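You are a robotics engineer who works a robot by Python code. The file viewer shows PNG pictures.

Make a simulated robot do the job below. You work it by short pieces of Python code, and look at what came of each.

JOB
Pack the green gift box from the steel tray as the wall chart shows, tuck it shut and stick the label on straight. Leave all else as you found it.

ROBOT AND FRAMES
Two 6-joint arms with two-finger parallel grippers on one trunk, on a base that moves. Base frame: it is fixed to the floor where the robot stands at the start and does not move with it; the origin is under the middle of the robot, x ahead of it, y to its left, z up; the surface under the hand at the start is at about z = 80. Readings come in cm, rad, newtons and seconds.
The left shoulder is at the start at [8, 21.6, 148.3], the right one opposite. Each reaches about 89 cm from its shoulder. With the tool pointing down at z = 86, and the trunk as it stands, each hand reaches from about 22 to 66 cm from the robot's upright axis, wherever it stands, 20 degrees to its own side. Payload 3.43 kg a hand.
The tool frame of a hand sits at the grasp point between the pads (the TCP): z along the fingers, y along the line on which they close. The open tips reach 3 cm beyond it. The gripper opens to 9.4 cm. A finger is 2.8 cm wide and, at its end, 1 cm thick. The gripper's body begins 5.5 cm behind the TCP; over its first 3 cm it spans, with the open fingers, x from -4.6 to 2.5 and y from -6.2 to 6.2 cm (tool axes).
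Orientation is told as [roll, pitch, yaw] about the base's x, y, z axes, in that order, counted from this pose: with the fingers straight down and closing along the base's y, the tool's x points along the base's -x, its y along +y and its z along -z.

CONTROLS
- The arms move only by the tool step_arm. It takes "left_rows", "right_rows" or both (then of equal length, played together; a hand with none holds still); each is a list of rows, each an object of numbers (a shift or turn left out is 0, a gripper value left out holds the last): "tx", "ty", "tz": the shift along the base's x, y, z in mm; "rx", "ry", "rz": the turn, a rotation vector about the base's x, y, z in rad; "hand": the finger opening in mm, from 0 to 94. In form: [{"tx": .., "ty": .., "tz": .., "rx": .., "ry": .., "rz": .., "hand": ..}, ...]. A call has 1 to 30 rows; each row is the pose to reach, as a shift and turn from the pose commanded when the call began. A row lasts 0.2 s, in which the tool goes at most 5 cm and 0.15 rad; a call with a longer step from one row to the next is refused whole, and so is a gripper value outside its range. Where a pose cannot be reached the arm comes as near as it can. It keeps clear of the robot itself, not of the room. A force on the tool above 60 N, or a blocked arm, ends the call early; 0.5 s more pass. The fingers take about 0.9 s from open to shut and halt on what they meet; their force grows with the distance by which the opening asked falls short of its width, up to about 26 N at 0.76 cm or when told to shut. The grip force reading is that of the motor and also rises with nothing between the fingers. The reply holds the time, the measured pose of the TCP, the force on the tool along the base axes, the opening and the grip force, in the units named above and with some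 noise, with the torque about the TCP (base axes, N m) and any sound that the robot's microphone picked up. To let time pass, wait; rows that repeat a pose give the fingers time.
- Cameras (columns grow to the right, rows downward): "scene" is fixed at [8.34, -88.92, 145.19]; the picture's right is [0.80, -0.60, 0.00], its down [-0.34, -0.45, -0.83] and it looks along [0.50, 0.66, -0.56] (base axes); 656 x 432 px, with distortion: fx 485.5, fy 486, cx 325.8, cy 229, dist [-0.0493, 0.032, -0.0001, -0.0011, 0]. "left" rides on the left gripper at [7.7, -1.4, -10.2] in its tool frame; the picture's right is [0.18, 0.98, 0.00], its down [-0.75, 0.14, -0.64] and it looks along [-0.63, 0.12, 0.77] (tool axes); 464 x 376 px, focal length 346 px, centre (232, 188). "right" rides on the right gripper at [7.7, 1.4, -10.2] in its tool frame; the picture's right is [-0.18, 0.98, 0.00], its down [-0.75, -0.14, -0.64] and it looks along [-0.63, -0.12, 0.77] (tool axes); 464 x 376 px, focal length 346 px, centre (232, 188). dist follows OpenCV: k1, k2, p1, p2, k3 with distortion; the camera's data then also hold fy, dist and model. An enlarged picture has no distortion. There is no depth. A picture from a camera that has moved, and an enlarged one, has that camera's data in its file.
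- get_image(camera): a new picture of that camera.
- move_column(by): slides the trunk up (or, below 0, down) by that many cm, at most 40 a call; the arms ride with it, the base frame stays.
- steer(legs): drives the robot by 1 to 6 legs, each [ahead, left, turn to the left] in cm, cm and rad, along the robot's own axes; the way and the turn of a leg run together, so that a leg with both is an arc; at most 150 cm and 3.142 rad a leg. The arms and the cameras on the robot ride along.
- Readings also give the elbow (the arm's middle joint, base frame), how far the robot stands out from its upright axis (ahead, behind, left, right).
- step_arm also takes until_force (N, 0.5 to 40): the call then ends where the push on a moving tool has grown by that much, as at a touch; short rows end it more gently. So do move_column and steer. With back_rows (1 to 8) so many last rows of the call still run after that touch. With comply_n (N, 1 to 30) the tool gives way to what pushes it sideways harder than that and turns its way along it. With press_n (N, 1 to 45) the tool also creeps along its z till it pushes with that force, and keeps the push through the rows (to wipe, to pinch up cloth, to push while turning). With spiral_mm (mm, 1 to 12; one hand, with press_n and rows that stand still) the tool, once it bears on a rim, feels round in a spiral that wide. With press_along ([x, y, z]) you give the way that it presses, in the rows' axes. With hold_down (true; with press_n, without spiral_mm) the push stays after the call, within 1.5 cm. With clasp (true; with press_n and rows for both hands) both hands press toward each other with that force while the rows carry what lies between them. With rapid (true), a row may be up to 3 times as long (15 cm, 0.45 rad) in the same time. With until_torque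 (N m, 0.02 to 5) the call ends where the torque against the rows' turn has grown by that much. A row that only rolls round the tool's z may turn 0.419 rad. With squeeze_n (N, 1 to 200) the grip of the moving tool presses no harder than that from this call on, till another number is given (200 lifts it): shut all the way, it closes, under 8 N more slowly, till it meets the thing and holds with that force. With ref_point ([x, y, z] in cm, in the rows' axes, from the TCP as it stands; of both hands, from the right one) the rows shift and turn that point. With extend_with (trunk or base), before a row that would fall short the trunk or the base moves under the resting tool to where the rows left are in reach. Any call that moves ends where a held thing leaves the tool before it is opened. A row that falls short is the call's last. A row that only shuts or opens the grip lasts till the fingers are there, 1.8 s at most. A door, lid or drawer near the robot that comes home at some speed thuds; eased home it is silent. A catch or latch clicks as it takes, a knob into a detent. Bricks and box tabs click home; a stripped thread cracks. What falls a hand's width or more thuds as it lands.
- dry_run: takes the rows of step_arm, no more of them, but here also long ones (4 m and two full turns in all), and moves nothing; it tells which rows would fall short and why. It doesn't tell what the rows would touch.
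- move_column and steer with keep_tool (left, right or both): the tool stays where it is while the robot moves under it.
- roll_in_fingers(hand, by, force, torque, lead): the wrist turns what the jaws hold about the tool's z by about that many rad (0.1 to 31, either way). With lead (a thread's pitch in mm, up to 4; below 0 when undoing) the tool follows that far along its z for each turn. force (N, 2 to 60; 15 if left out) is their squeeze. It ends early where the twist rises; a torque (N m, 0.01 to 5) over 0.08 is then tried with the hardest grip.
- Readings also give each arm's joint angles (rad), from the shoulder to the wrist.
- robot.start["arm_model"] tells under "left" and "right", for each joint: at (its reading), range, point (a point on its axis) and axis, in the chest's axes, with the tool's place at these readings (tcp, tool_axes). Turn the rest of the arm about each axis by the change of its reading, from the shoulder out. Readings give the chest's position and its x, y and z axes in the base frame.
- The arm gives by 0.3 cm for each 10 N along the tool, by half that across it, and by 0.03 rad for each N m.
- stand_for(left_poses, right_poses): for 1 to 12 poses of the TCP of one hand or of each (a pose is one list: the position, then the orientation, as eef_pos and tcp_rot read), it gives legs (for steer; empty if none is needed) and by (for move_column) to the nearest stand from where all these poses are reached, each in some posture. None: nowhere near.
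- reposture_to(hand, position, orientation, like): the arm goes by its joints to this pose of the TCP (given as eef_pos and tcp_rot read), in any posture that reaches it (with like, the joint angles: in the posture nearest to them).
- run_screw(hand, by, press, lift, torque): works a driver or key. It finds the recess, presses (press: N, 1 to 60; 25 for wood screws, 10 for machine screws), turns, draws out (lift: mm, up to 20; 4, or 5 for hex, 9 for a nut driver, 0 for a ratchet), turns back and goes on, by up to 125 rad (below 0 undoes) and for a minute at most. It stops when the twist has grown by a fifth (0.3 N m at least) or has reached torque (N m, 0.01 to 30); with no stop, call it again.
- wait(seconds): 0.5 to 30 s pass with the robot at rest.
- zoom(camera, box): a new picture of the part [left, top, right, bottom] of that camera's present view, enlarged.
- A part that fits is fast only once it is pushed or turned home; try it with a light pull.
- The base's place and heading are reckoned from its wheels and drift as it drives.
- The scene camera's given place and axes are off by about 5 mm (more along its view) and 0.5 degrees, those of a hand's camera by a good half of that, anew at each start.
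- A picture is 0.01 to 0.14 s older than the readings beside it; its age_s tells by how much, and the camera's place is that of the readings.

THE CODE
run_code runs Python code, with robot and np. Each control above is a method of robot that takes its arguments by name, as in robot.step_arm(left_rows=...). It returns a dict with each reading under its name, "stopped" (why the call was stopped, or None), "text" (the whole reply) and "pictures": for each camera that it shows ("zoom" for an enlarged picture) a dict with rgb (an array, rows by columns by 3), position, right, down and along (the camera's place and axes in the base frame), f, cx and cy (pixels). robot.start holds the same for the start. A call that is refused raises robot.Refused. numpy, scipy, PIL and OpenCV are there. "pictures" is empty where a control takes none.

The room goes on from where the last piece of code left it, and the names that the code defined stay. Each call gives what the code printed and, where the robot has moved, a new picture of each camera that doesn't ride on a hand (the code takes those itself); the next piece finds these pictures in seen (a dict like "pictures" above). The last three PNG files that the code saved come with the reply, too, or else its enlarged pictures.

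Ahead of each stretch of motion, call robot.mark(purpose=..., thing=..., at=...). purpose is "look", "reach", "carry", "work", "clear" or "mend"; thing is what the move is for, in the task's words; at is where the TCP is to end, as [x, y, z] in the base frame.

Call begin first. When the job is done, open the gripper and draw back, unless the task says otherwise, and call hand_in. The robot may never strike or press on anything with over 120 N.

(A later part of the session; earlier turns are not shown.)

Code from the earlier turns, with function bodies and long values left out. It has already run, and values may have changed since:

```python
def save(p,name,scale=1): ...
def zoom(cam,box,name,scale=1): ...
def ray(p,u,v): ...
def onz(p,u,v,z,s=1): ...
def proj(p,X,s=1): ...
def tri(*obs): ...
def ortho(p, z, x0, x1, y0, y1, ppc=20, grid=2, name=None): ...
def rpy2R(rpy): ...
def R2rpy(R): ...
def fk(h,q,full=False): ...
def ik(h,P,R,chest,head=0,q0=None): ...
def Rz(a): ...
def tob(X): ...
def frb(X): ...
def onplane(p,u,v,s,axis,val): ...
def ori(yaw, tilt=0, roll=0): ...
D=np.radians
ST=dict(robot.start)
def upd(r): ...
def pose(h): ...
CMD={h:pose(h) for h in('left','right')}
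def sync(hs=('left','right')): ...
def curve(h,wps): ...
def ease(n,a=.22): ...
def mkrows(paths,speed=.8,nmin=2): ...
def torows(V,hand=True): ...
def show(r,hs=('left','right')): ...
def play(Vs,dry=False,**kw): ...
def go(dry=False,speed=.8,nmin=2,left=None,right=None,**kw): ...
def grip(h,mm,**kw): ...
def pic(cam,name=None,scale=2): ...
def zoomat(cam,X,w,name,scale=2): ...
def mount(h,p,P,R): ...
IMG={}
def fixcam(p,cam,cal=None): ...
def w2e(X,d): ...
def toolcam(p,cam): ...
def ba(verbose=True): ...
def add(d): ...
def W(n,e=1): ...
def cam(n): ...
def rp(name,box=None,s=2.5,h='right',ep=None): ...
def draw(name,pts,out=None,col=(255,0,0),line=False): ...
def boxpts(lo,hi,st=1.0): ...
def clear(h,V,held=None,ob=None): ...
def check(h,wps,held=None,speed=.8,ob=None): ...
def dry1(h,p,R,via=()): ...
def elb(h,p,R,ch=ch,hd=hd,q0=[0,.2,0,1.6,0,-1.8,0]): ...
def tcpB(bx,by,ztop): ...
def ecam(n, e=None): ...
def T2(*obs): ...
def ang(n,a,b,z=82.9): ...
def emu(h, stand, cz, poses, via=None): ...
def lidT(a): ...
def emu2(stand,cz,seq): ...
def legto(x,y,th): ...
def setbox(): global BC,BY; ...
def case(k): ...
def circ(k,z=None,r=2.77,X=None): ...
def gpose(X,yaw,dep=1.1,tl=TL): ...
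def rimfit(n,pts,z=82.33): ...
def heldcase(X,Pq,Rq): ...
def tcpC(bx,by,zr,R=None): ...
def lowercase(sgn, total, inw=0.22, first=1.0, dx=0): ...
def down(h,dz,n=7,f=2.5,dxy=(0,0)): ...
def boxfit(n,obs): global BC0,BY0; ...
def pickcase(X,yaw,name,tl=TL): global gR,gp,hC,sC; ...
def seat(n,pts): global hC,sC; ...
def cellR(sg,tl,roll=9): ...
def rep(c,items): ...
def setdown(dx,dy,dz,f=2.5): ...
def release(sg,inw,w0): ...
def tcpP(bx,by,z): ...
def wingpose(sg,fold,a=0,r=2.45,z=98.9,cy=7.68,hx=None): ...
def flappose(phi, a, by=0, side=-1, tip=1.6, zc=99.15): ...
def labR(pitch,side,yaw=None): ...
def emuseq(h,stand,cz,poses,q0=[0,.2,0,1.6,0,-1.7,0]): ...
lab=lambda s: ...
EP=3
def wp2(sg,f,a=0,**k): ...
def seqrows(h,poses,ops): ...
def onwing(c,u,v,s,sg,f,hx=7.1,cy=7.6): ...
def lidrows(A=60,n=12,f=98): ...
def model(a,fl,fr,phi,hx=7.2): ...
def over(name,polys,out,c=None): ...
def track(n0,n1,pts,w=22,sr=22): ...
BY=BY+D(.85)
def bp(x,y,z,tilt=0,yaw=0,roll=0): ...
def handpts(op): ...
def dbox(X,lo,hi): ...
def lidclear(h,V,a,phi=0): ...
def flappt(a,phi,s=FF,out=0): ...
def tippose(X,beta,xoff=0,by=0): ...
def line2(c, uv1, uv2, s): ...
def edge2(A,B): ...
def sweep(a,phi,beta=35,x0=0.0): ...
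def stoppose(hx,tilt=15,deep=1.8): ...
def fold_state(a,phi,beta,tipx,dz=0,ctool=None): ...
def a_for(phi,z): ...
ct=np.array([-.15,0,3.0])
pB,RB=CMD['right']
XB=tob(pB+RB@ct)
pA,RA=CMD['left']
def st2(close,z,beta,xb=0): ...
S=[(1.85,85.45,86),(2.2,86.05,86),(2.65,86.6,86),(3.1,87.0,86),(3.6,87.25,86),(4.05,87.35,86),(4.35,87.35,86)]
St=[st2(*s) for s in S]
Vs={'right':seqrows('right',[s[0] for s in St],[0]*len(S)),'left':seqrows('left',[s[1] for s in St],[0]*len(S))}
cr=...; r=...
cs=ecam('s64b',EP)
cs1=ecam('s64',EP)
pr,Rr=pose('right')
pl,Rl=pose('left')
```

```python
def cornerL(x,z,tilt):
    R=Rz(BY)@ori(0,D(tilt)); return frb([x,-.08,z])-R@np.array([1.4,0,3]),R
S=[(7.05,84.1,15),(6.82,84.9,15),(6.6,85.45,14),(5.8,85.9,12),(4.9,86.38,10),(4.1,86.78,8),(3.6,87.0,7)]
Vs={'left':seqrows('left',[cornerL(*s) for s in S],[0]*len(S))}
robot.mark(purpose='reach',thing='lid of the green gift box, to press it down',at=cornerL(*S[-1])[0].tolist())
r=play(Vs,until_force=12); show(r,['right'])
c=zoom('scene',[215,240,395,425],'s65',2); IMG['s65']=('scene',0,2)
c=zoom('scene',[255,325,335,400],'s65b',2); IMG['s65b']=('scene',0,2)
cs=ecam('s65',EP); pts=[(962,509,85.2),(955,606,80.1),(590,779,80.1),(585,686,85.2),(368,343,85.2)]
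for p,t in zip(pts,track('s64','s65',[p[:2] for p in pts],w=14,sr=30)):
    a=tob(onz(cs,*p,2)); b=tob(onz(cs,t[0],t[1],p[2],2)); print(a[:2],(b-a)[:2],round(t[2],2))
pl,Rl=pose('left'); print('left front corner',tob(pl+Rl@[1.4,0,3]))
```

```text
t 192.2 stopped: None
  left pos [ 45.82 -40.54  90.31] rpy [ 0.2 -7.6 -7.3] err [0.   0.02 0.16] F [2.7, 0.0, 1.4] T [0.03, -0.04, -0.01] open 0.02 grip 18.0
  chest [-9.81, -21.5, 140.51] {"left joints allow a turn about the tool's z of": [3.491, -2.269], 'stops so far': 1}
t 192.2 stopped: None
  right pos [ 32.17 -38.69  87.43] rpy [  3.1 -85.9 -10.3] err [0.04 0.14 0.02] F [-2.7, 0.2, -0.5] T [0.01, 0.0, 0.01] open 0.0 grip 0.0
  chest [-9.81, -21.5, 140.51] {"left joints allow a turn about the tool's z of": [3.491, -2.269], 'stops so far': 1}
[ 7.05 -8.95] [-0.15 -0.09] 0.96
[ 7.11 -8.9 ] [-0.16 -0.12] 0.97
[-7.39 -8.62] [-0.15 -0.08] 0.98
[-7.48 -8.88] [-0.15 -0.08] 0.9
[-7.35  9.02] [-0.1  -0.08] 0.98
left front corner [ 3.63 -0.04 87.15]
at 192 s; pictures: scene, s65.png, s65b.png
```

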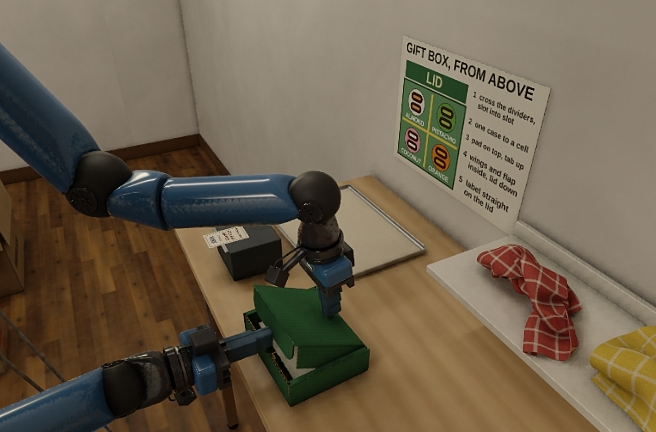

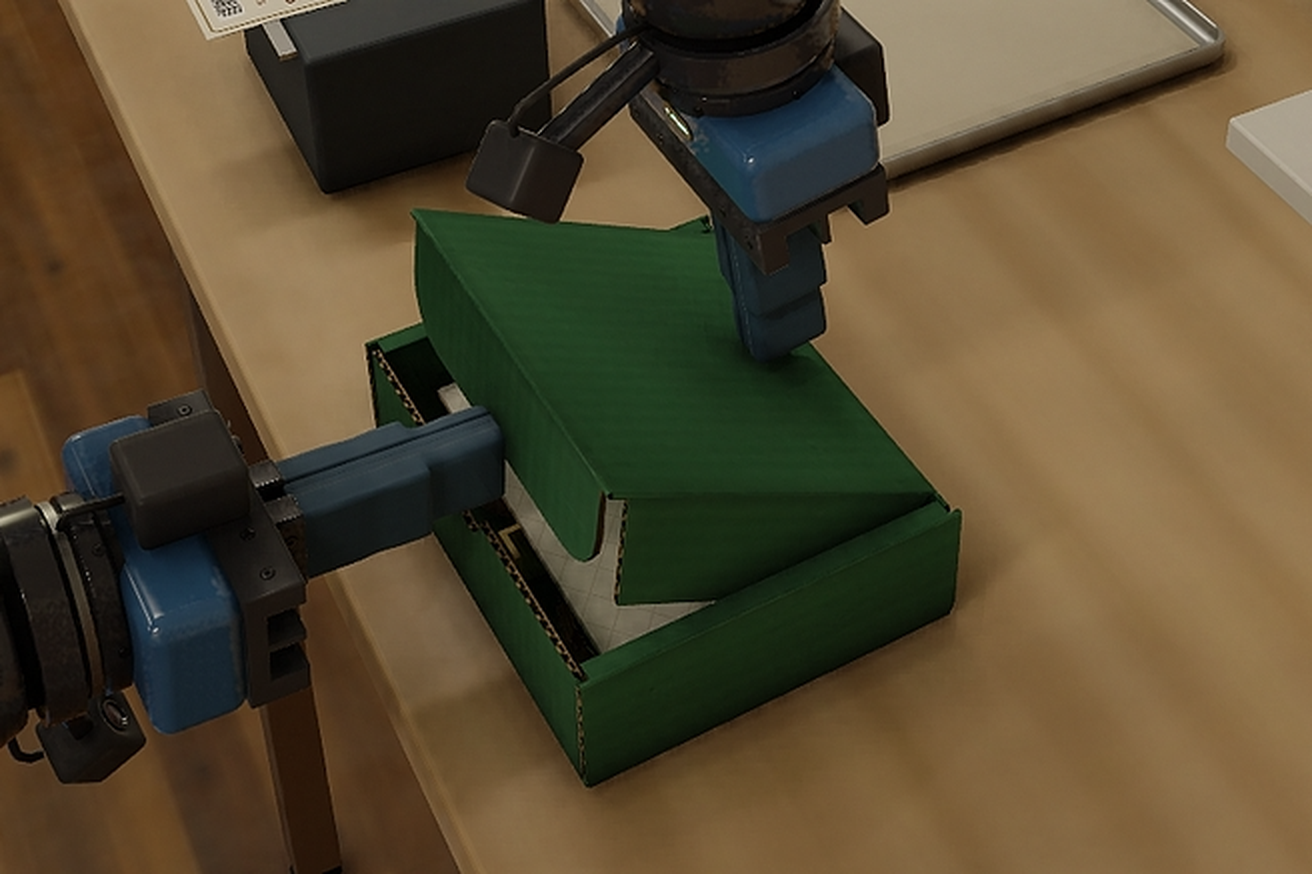

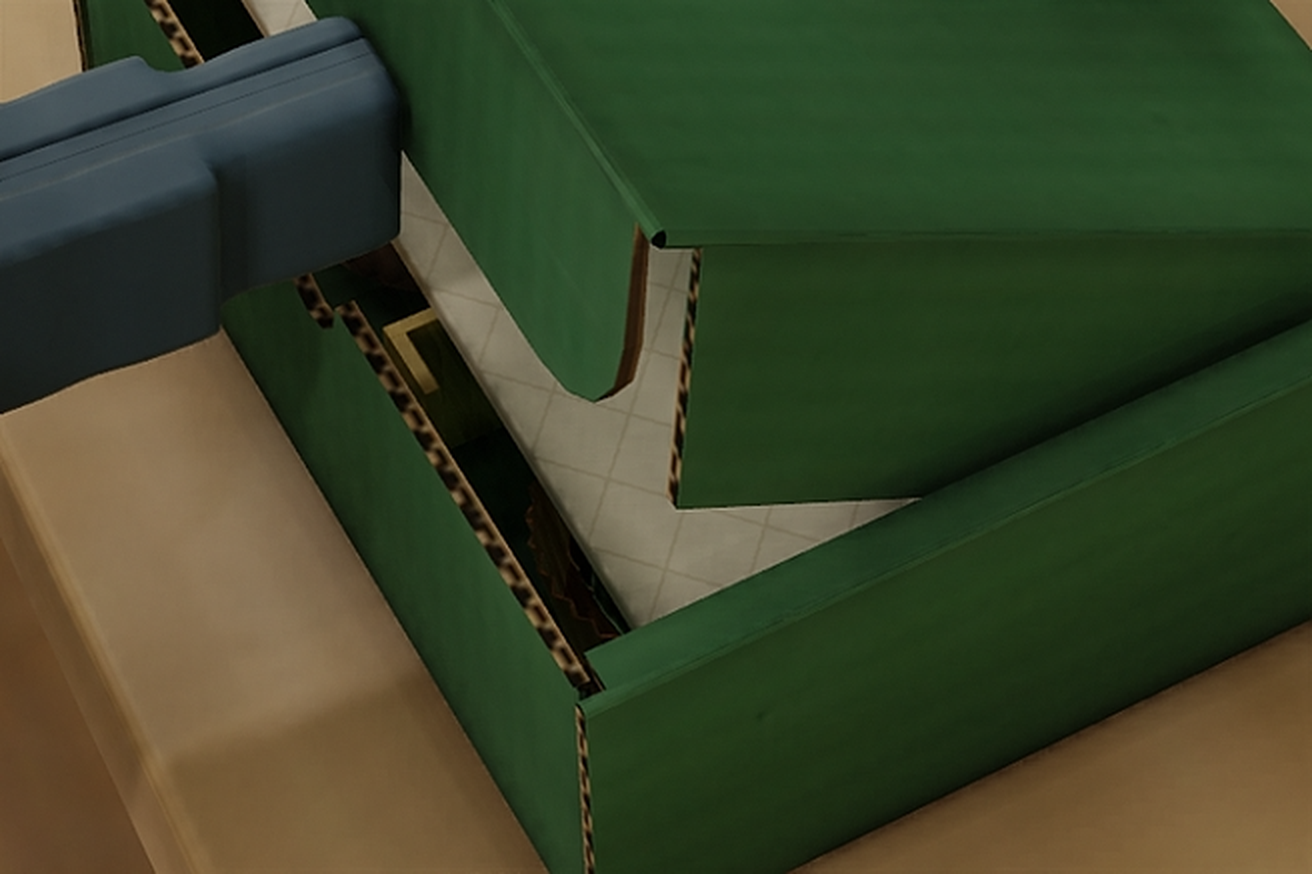

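```python
S=[(3.5,86.8,6),(3.4,86.6,5),(3.3,86.4,4),(3.22,86.2,3),(3.15,86.0,2)]
VR=np.zeros((5,7)); VR[:,:3]=np.array([[-.2,0,-.15],[-.38,0,-.28],[-.45,0,-.3],[-.48,0,-.3],[-.5,0,-.3]])@Rz(BY).T
Vs={'left':seqrows('left',[cornerL(*s) for s in S],[0]*len(S)),'right':VR}
robot.mark(purpose='work',thing='lid and flap of the green gift box',at=cornerL(*S[-1])[0].tolist())
r=play(Vs,until_force=24)
c=zoom('scene',[215,240,395,425],'s66',2); IMG['s66']=('scene',0,2)
c=zoom('scene',[255,325,335,400],'s66b',2); IMG['s66b']=('scene',0,2)
cr=rp('r66',h='right',s=2)
pl,Rl=pose('left'); print('left front corner',tob(pl+Rl@[1.4,0,3])); pr,Rr=pose('right'); print('lower corner',tob(pr+Rr@[1.4,0,3]))
```

```text
t 193.7 stopped: None
  left pos [ 45.82 -40.62  89.57] rpy [-0.1 -2.8 -7.5] err [ 0.18 -0.09  0.52] F [3.7, -0.8, 13.4] T [0.01, 0.01, 0.02] open 0.02 grip 18.0
  right pos [ 31.47 -38.58  87.05] rpy [  2.5 -85.9  -9.6] err [-0.17  0.19 -0.06] F [-3.9, 1.0, -2.0] T [-0.03, 0.1, -0.01] open 0.0 grip 0.0
  chest [-9.98, -21.55, 140.52] {"left joints allow a turn about the tool's z of": [3.491, -2.269], "right joints allow a turn about the tool's z of": [0.698, -5.236], 'stops so far': 1}
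left front corner [ 3.38 -0.13 86.51]
lower corner [-6.97  0.16 85.44]
at 194 s; pictures: scene, s66.png, s66b.png, r66.png
```

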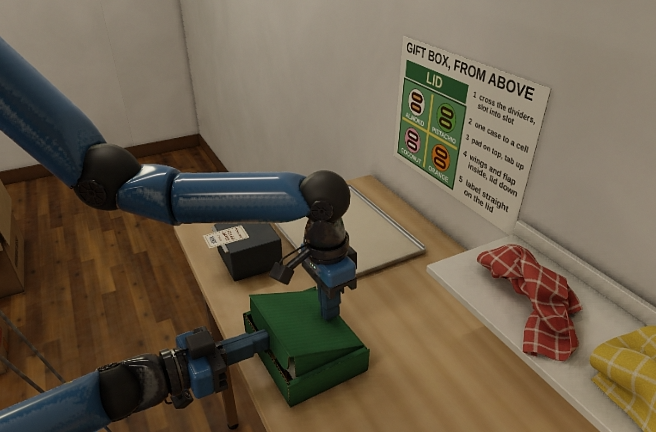

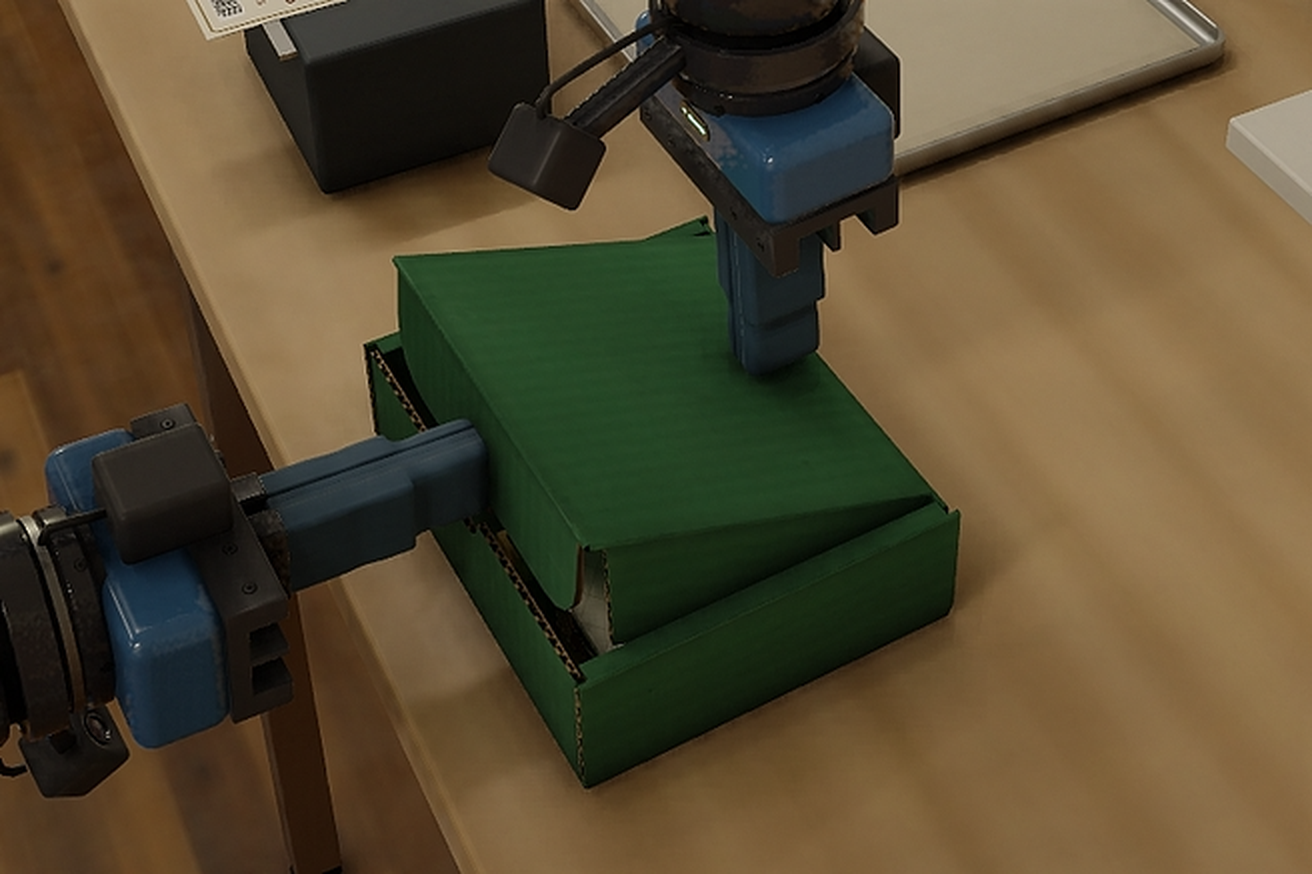

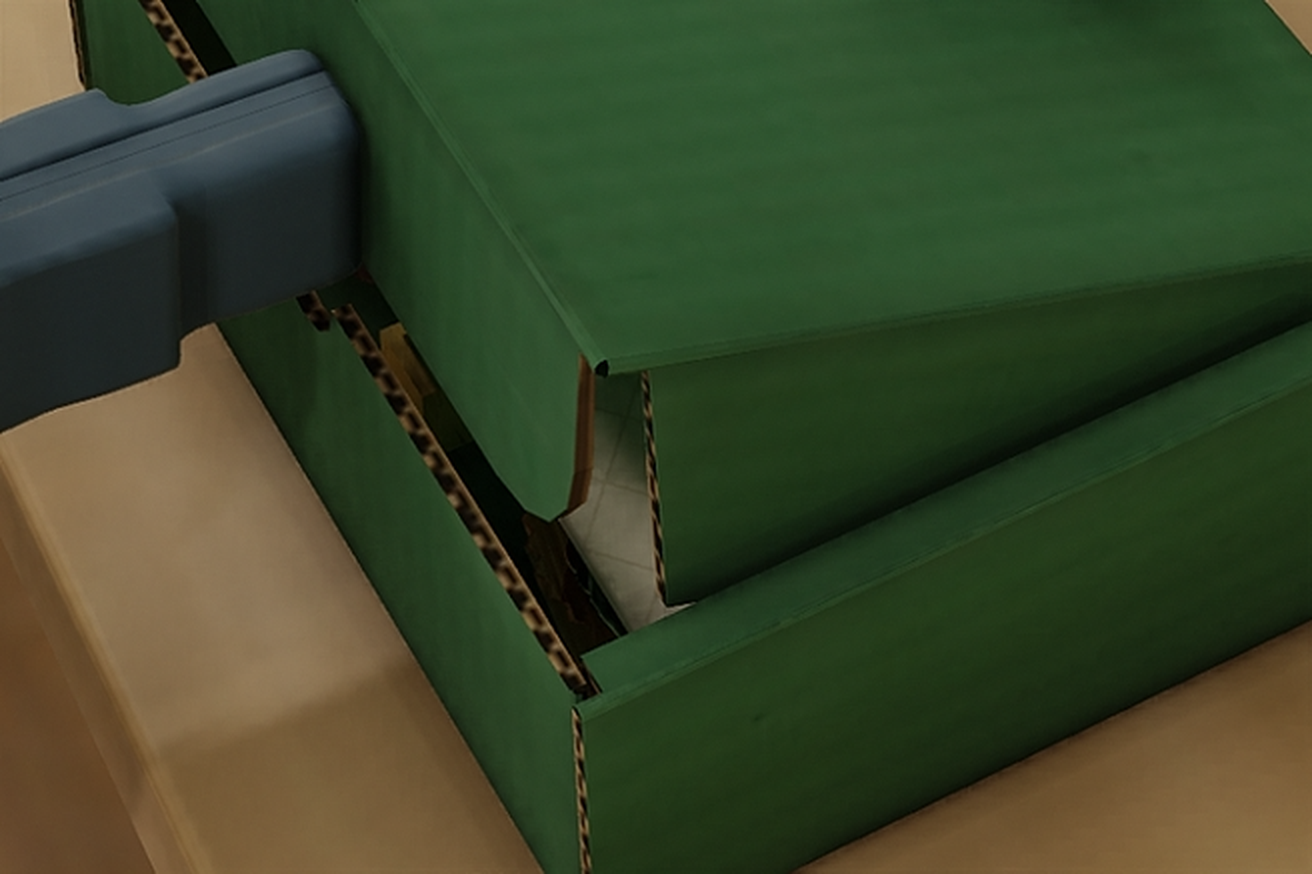

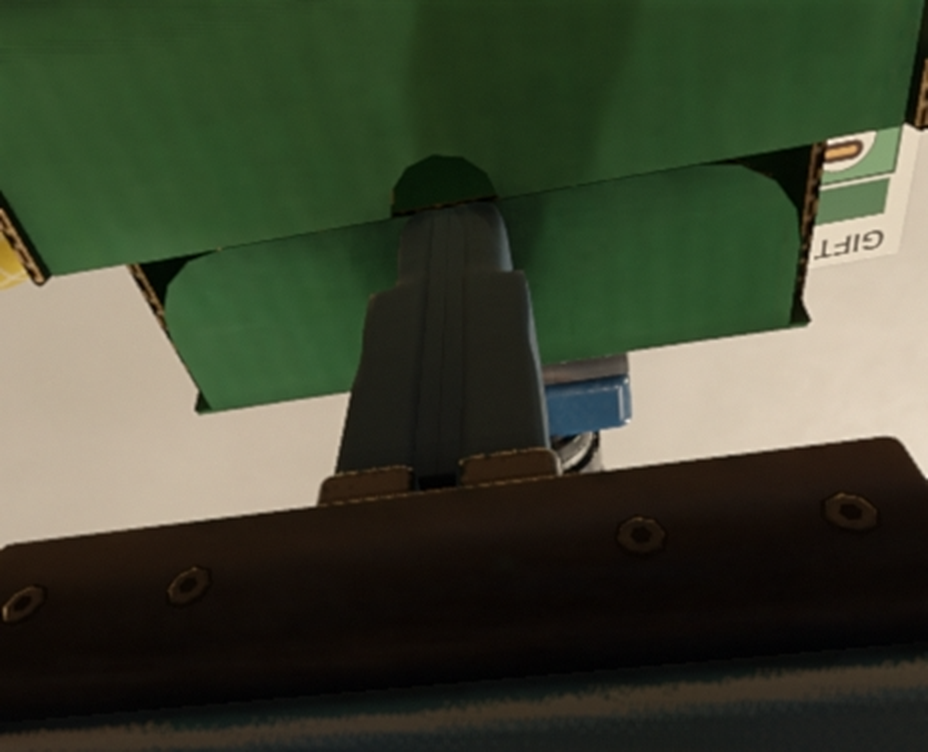

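```python
S=[(3.1,85.83,1.5),(3.06,85.66,1),(3.02,85.5,.5),(3.0,85.42,0)]
Vs={'left':seqrows('left',[cornerL(*s) for s in S],[0]*len(S))}
r=play(Vs,until_force=12); show(r,['right'])
c=zoom('scene',[215,240,395,425],'s67',2); IMG['s67']=('scene',0,2)
c=zoom('scene',[255,325,335,400],'s67b',2); IMG['s67b']=('scene',0,2)
cr=rp('r67',h='right',s=2)
pl,Rl=pose('left'); print('left front corner',tob(pl+Rl@[1.4,0,3])); pr,Rr=pose('right'); print('lower corner',tob(pr+Rr@[1.4,0,3]))
```

```text
t 194.8 stopped: None
  left pos [ 45.96 -40.59  89.45] rpy [-0.1 -0.7 -7.3] err [ 0.36 -0.06  1.03] F [6.4, 2.6, 20.4] T [0.12, 0.11, -0.05] open 0.02 grip 18.2
  chest [-10.04, -21.45, 140.47] {"left joints allow a turn about the tool's z of": [3.491, -2.269], 'stops so far': 1}
t 194.8 stopped: None
  right pos [ 31.33 -38.62  86.95] rpy [  1.7 -85.8  -8.9] err [-0.31  0.15 -0.16] F [-4.6, 0.3, -2.4] T [-0.02, 0.03, 0.01] open 0.0 grip 0.1
  chest [-10.04, -21.45, 140.47] {"left joints allow a turn about the tool's z of": [3.491, -2.269], 'stops so far': 1}
left front corner [ 3.41 -0.09 86.43]
lower corner [-7.1   0.09 85.34]
at 195 s; pictures: scene, s67.png, s67b.png, r67.png
```

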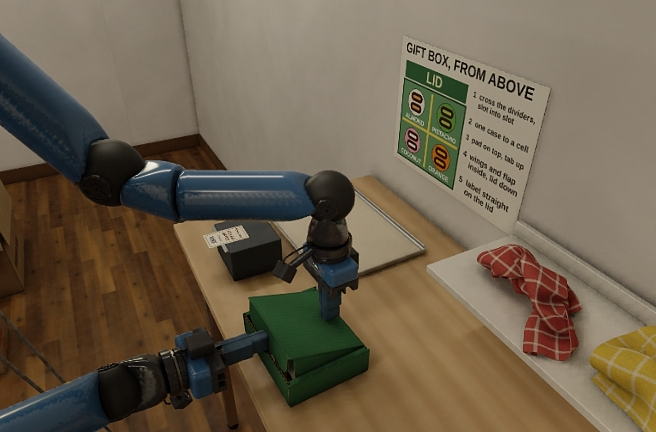

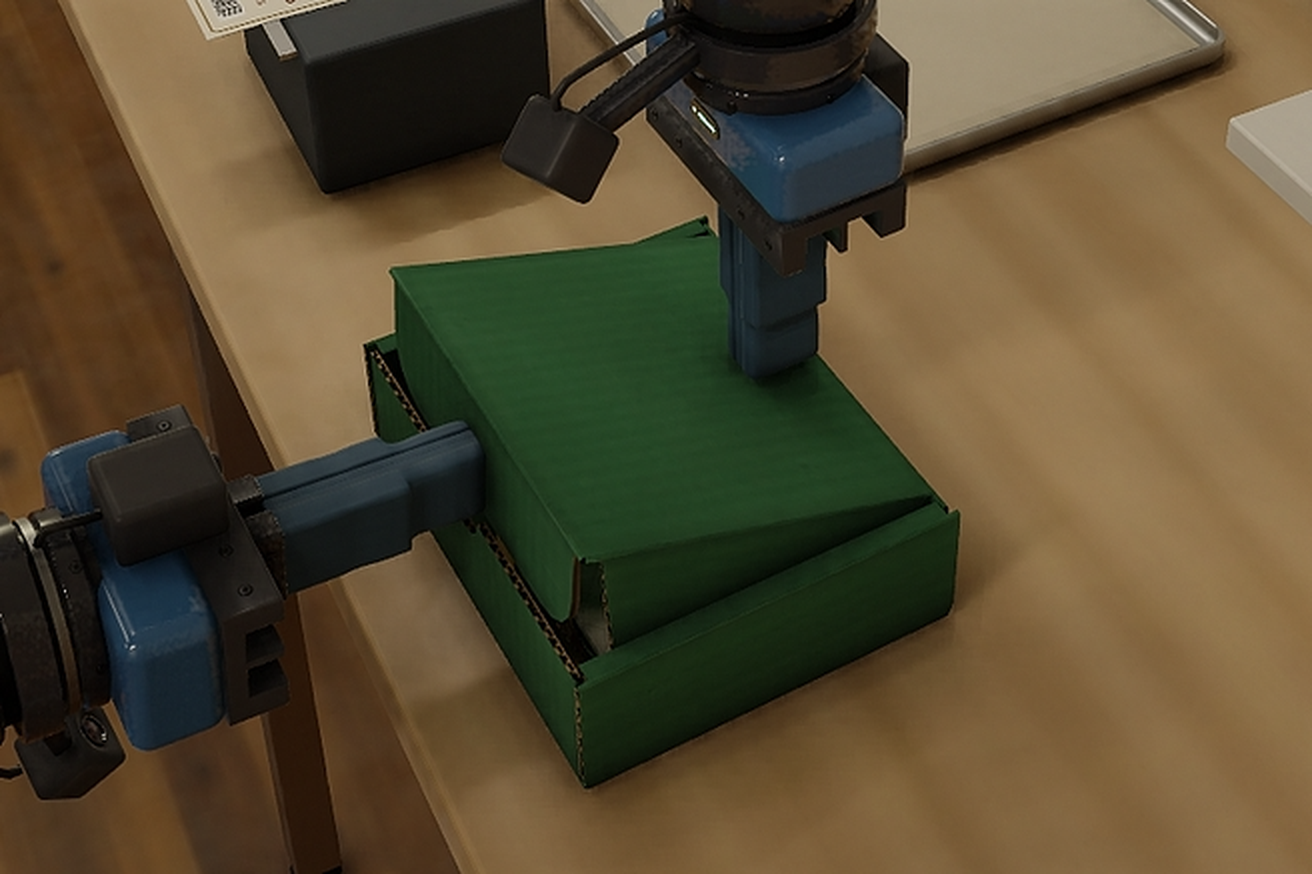

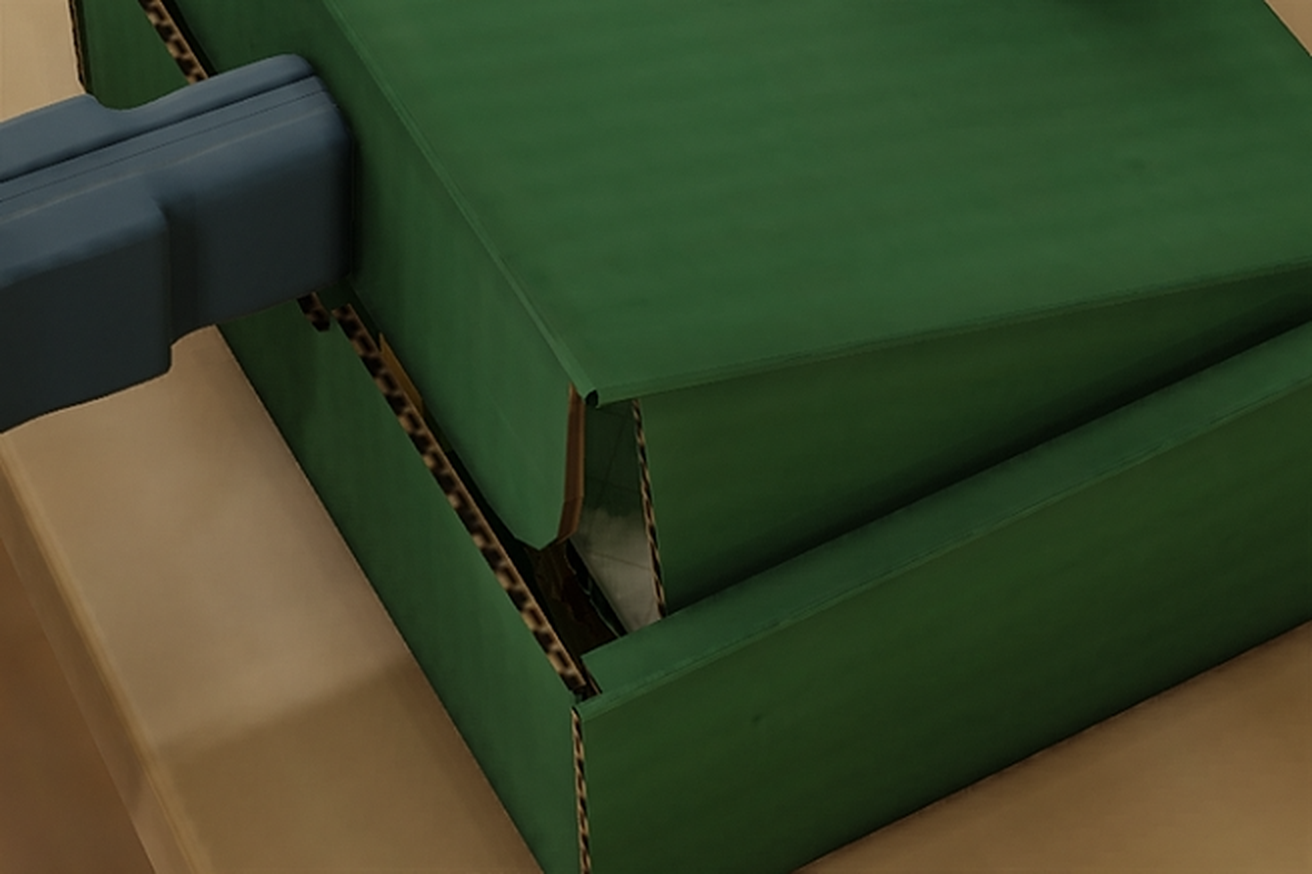

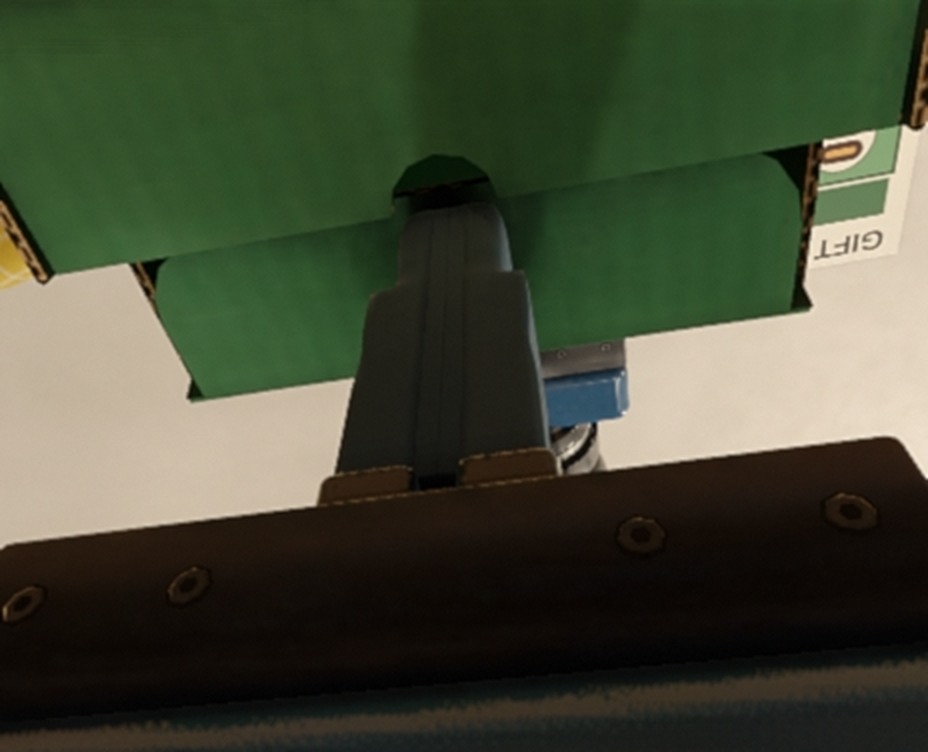

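```python
p0,R0=CMD['right']; b=lambda x,z: Rz(BY)@np.array([x,0,z])
def cornerR(x,z,tilt,y=0):
    R=Rz(BY)@ori(0,D(tilt)); return frb([x,y,z])-R@np.array([1.4,0,3]),R
poses=[(p0+b(-.2,-.05),R0),(p0+b(-.45,-.05),R0),(p0+b(-.8,0),R0),(p0+b(-1.5,.4),R0),cornerR(-9.2,87.2,80),cornerR(-9.3,88.6,72),cornerR(-8.8,89.7,64),cornerR(-7.8,90.2,56),cornerR(-6.8,90.1,50),cornerR(-6.2,89.8,47)]
Vs={'right':seqrows('right',poses,[0]*len(poses))}; r=play(Vs,dry=True)
if 'every row' in r['text']:
    robot.mark(purpose='reach',thing='front edge of the lid, to press it home',at=poses[-1][0].tolist())
    r=play(Vs); show(r,['left'])
    c=zoom('scene',[215,240,395,425],'s68',2); IMG['s68']=('scene',0,2)
    cr=rp('r68',h='right',s=2)
    pl,Rl=pose('left'); print('left front corner',tob(pl+Rl@[1.4,0,3]))
```

```text
10 rows: every row is in reach
t 197.2 stopped: None
  right pos [ 33.79 -38.93  92.91] rpy [ -0.1 -46.9  -6.8] err [-0.06  0.1   0.04] F [0.0, -0.3, -0.7] T [0.02, 0.0, 0.0] open 0.0 grip 0.1
  chest [-9.9, -21.59, 140.5] {"right joints allow a turn about the tool's z of": [1.92, -3.316], 'stops so far': 1}
t 197.2 stopped: None
  left pos [ 45.67 -40.52  88.75] rpy [ 0.  -0.3 -7.3] err [0.07 0.01 0.33] F [1.4, -1.0, 7.4] T [-0.02, 0.04, -0.02] open 0.02 grip 18.0
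  chest [-9.9, -21.59, 140.5] {"right joints allow a turn about the tool's z of": [1.92, -3.316], 'stops so far': 1}
left front corner [ 3.09 -0.05 85.74]
at 197 s; pictures: scene, s68.png, r68.png
```

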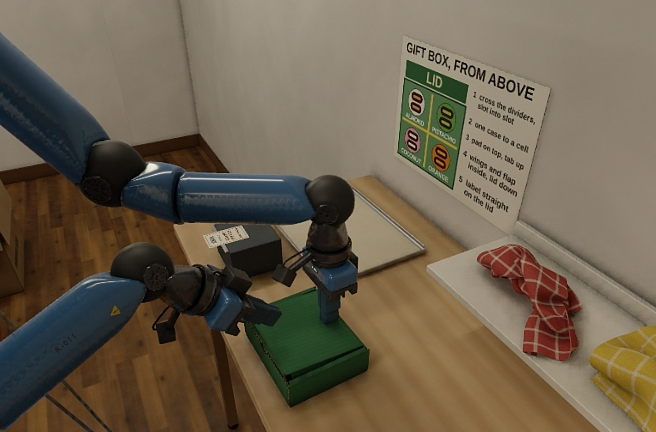

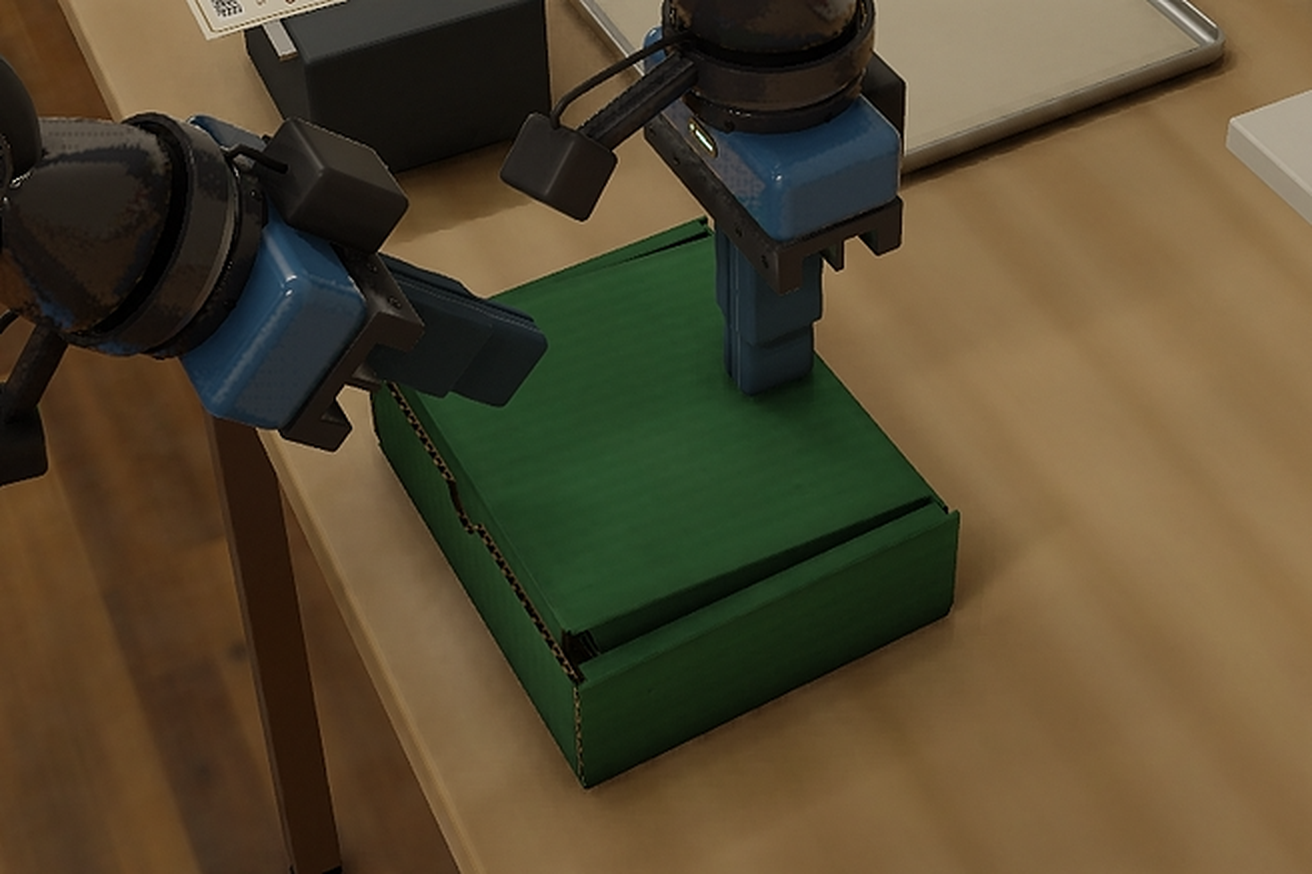

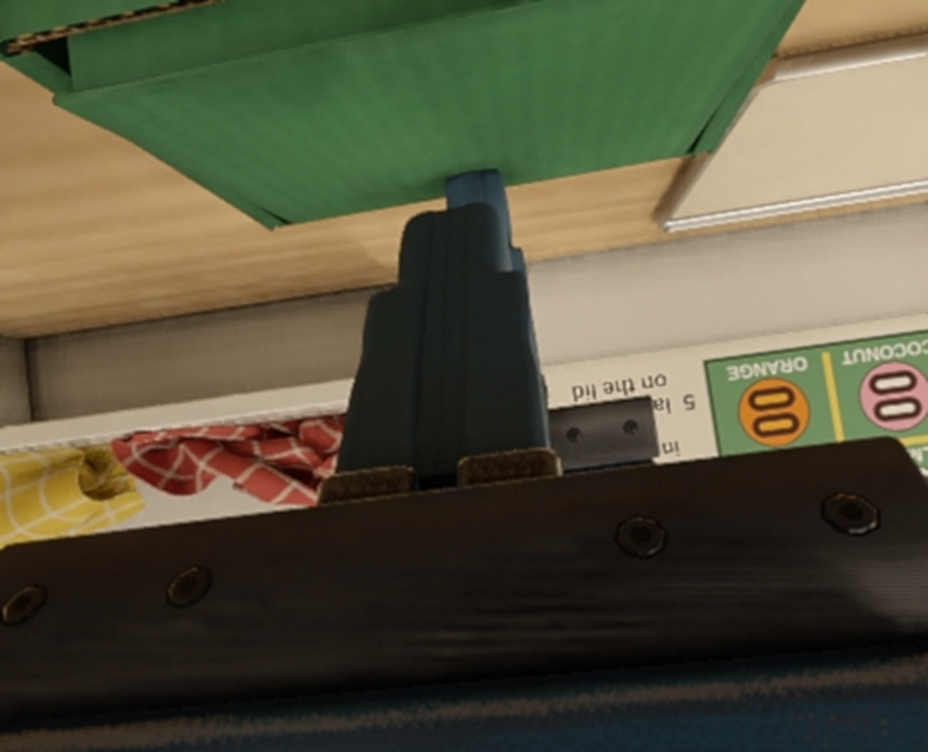

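```python
zs=[88.8,87.8,87.0,86.5,86.0,85.6,85.3,85.05,84.85,84.7]
Vs={'right':seqrows('right',[cornerR(-6.0,z,47) for z in zs],[0]*len(zs))}
robot.mark(purpose='work',thing='lid of the green gift box',at=cornerR(-6,85.1,47)[0].tolist())
r=upd(robot.step_arm(right_rows=torows(Vs['right'],False),until_force=9)); show(r,['right','left']); print([k for k in r if 'sound' in k or 'hear' in k], r['text'][-300:])
if r['stopped']: sync(['right'])
else: CMD['right']=cornerR(-6,zs[-1],47)
pr,Rr=pose('right'); print('lower corner',tob(pr+Rr@[1.4,0,3]))
c=zoom('scene',[215,240,395,425],'s69',2); IMG['s69']=('scene',0,2)
c=zoom('scene',[255,325,335,400],'s69b',2); IMG['s69b']=('scene',0,2)
cr=rp('r69',h='right',s=2)
```

```text
t 199.9 stopped: None
  right pos [ 33.98 -38.98  88.03] rpy [  0.1 -47.3  -7. ] err [ 0.13  0.05 -4.84] F [1.2, -0.5, 5.4] T [0.01, -0.09, -0.03] open 0.0 grip 0.1
  left pos [ 45.7  -40.51  88.45] rpy [ 0.1 -0.4 -7.4] err [0.1  0.02 0.03] F [0.3, 0.1, 0.5] T [-0.01, -0.05, 0.01] open 0.02 grip 17.8
  chest [-9.93, -21.62, 140.51] {"right joints allow a turn about the tool's z of": [2.443, -3.491], 'stops so far': 1}
[] he tool's z of: [2.443, -3.491]
trunk travel left (down, up): [-73.7, 10.3]
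robot x, y, heading: [-9.88, -21.68, -0.332]
stands out: [63.4, 35.1, 34.1, 36.0]
chest position: [-9.93, -21.62, 140.51]
chest axes: [[0.9444, -0.3288, 0.0003], [0.3288, 0.9444, 0.0001], [-0.0004, 0.0, 1.0]]
stops so far: 1
lower corner [-6.06  0.07 84.97]
at 200 s; pictures: scene, s69.png, s69b.png, r69.png
```

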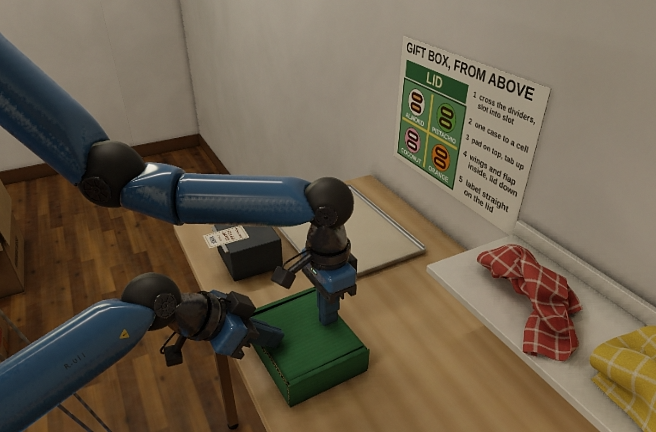

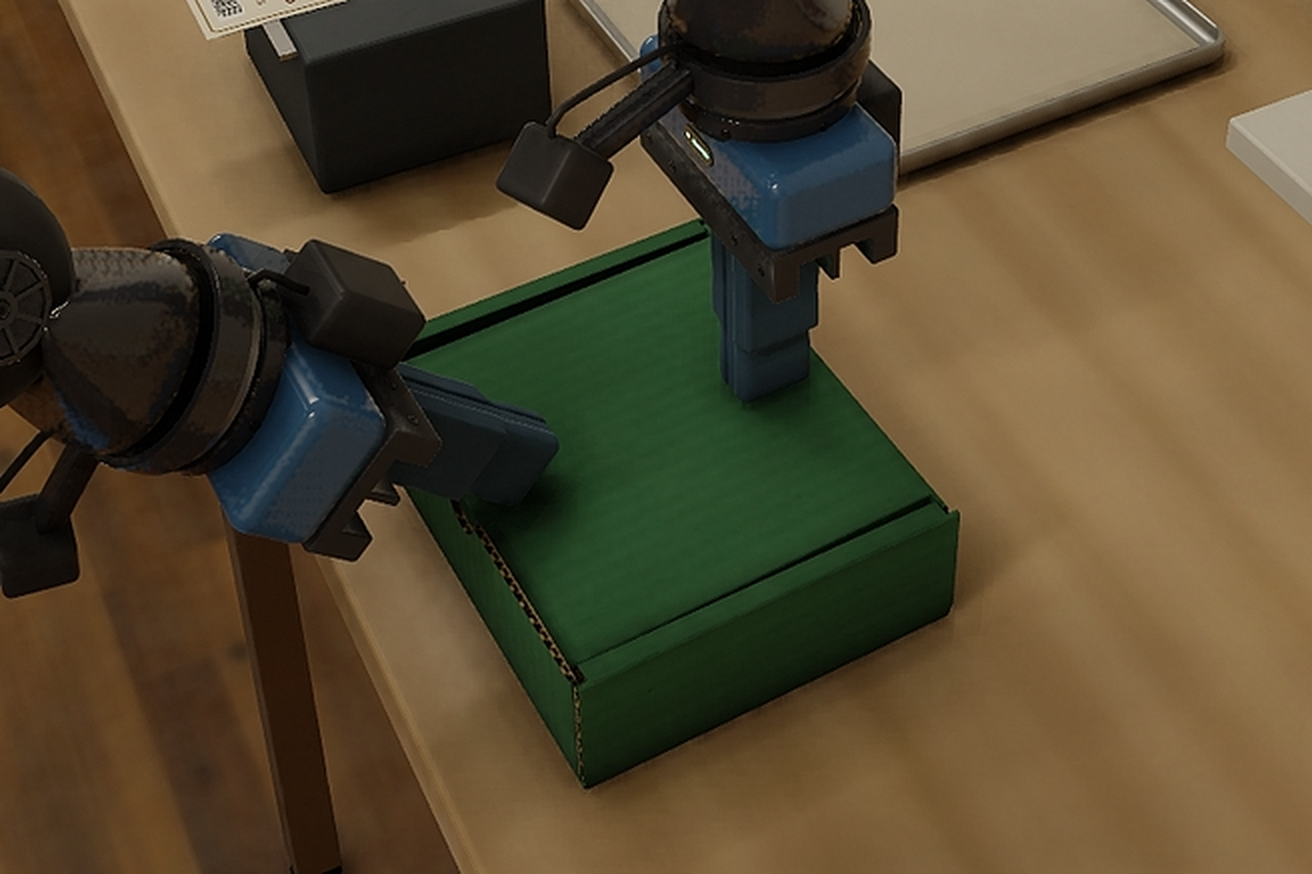

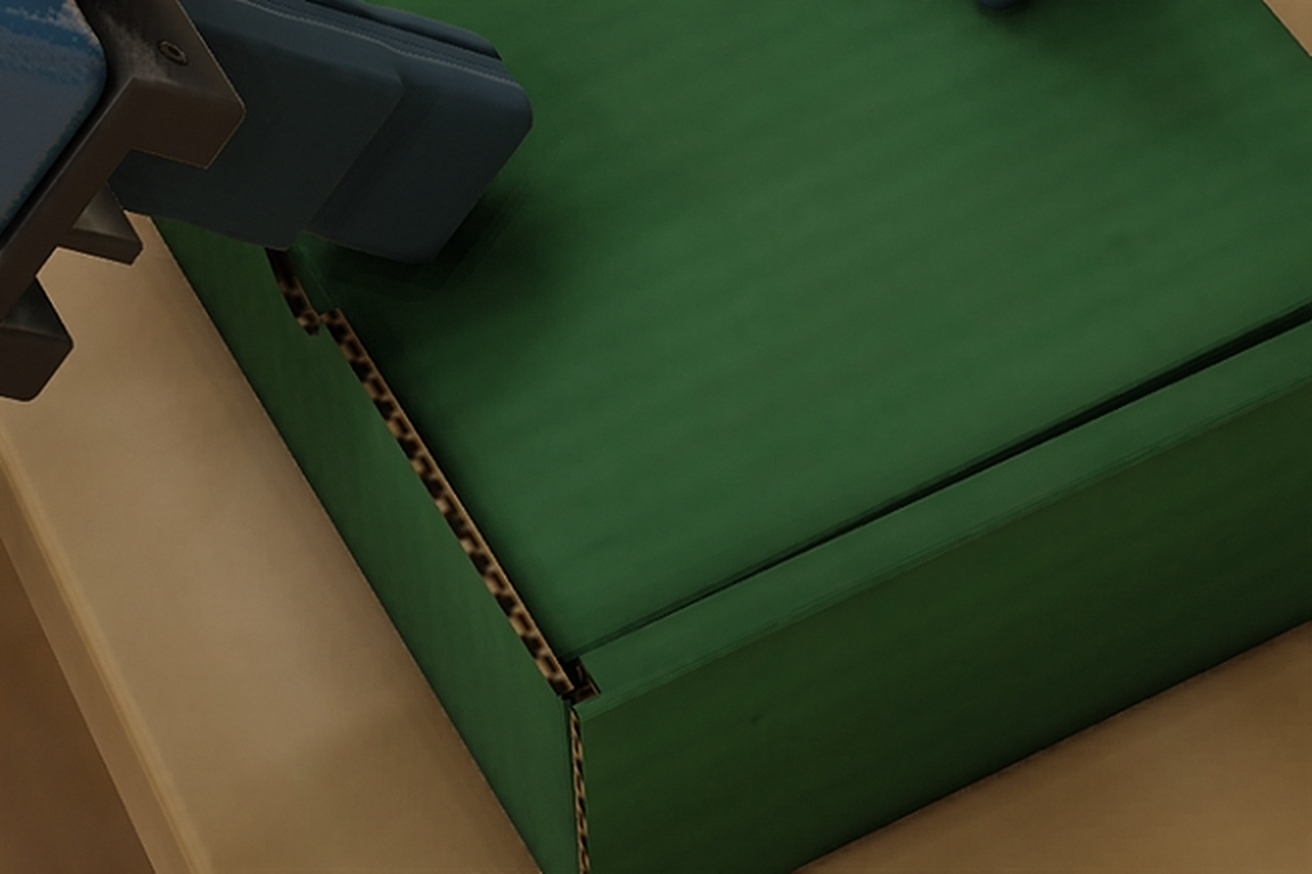

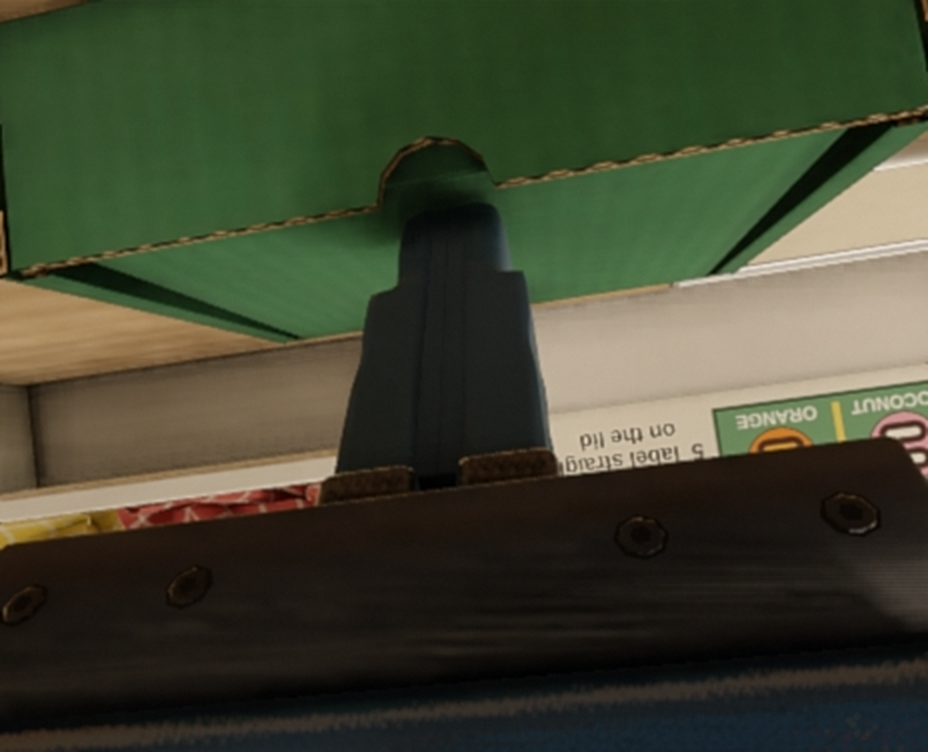

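```python
cs=ecam('s67',EP)
pts=[(959,510,85.2),(952,609,80.1),(587,785,80.1),(579,689,85.2),(363,344,85.2)]
for p in pts: print(tob(onz(cs,*p,2)))
for n in ('labNL','labFL','labFR','barL','barR'): print(n,tob(W(n,EP)))
c=zoom('scene',[195,215,270,265],'s70',2); IMG['s70']=('scene',0,2)
st=ST['robot x, y, heading']; ch=np.array(ST['chest position']); print('chest in box frame',tob(ch), 'L shoulder',tob(ch+Rz(st[2])@[8,21.6,0]))
```

```text
[ 6.93 -8.94 85.2 ]
[ 6.94 -8.96 80.1 ]
[-7.58 -8.78 80.1 ]
[-7.7  -8.88 85.2 ]
[-7.53  9.07 85.2 ]
labNL [-6.46 32.22 87.51]
labFL [ 1.95 31.67 87.52]
labFR [ 1.59 26.7  87.54]
barL [-3.87 34.5  87.47]
barR [-4.56 24.57 87.48]
chest in box frame [-52.99  12.05 140.51] L shoulder [-40.62  31.48 140.51]
at 200 s; pictures: s70.png
```

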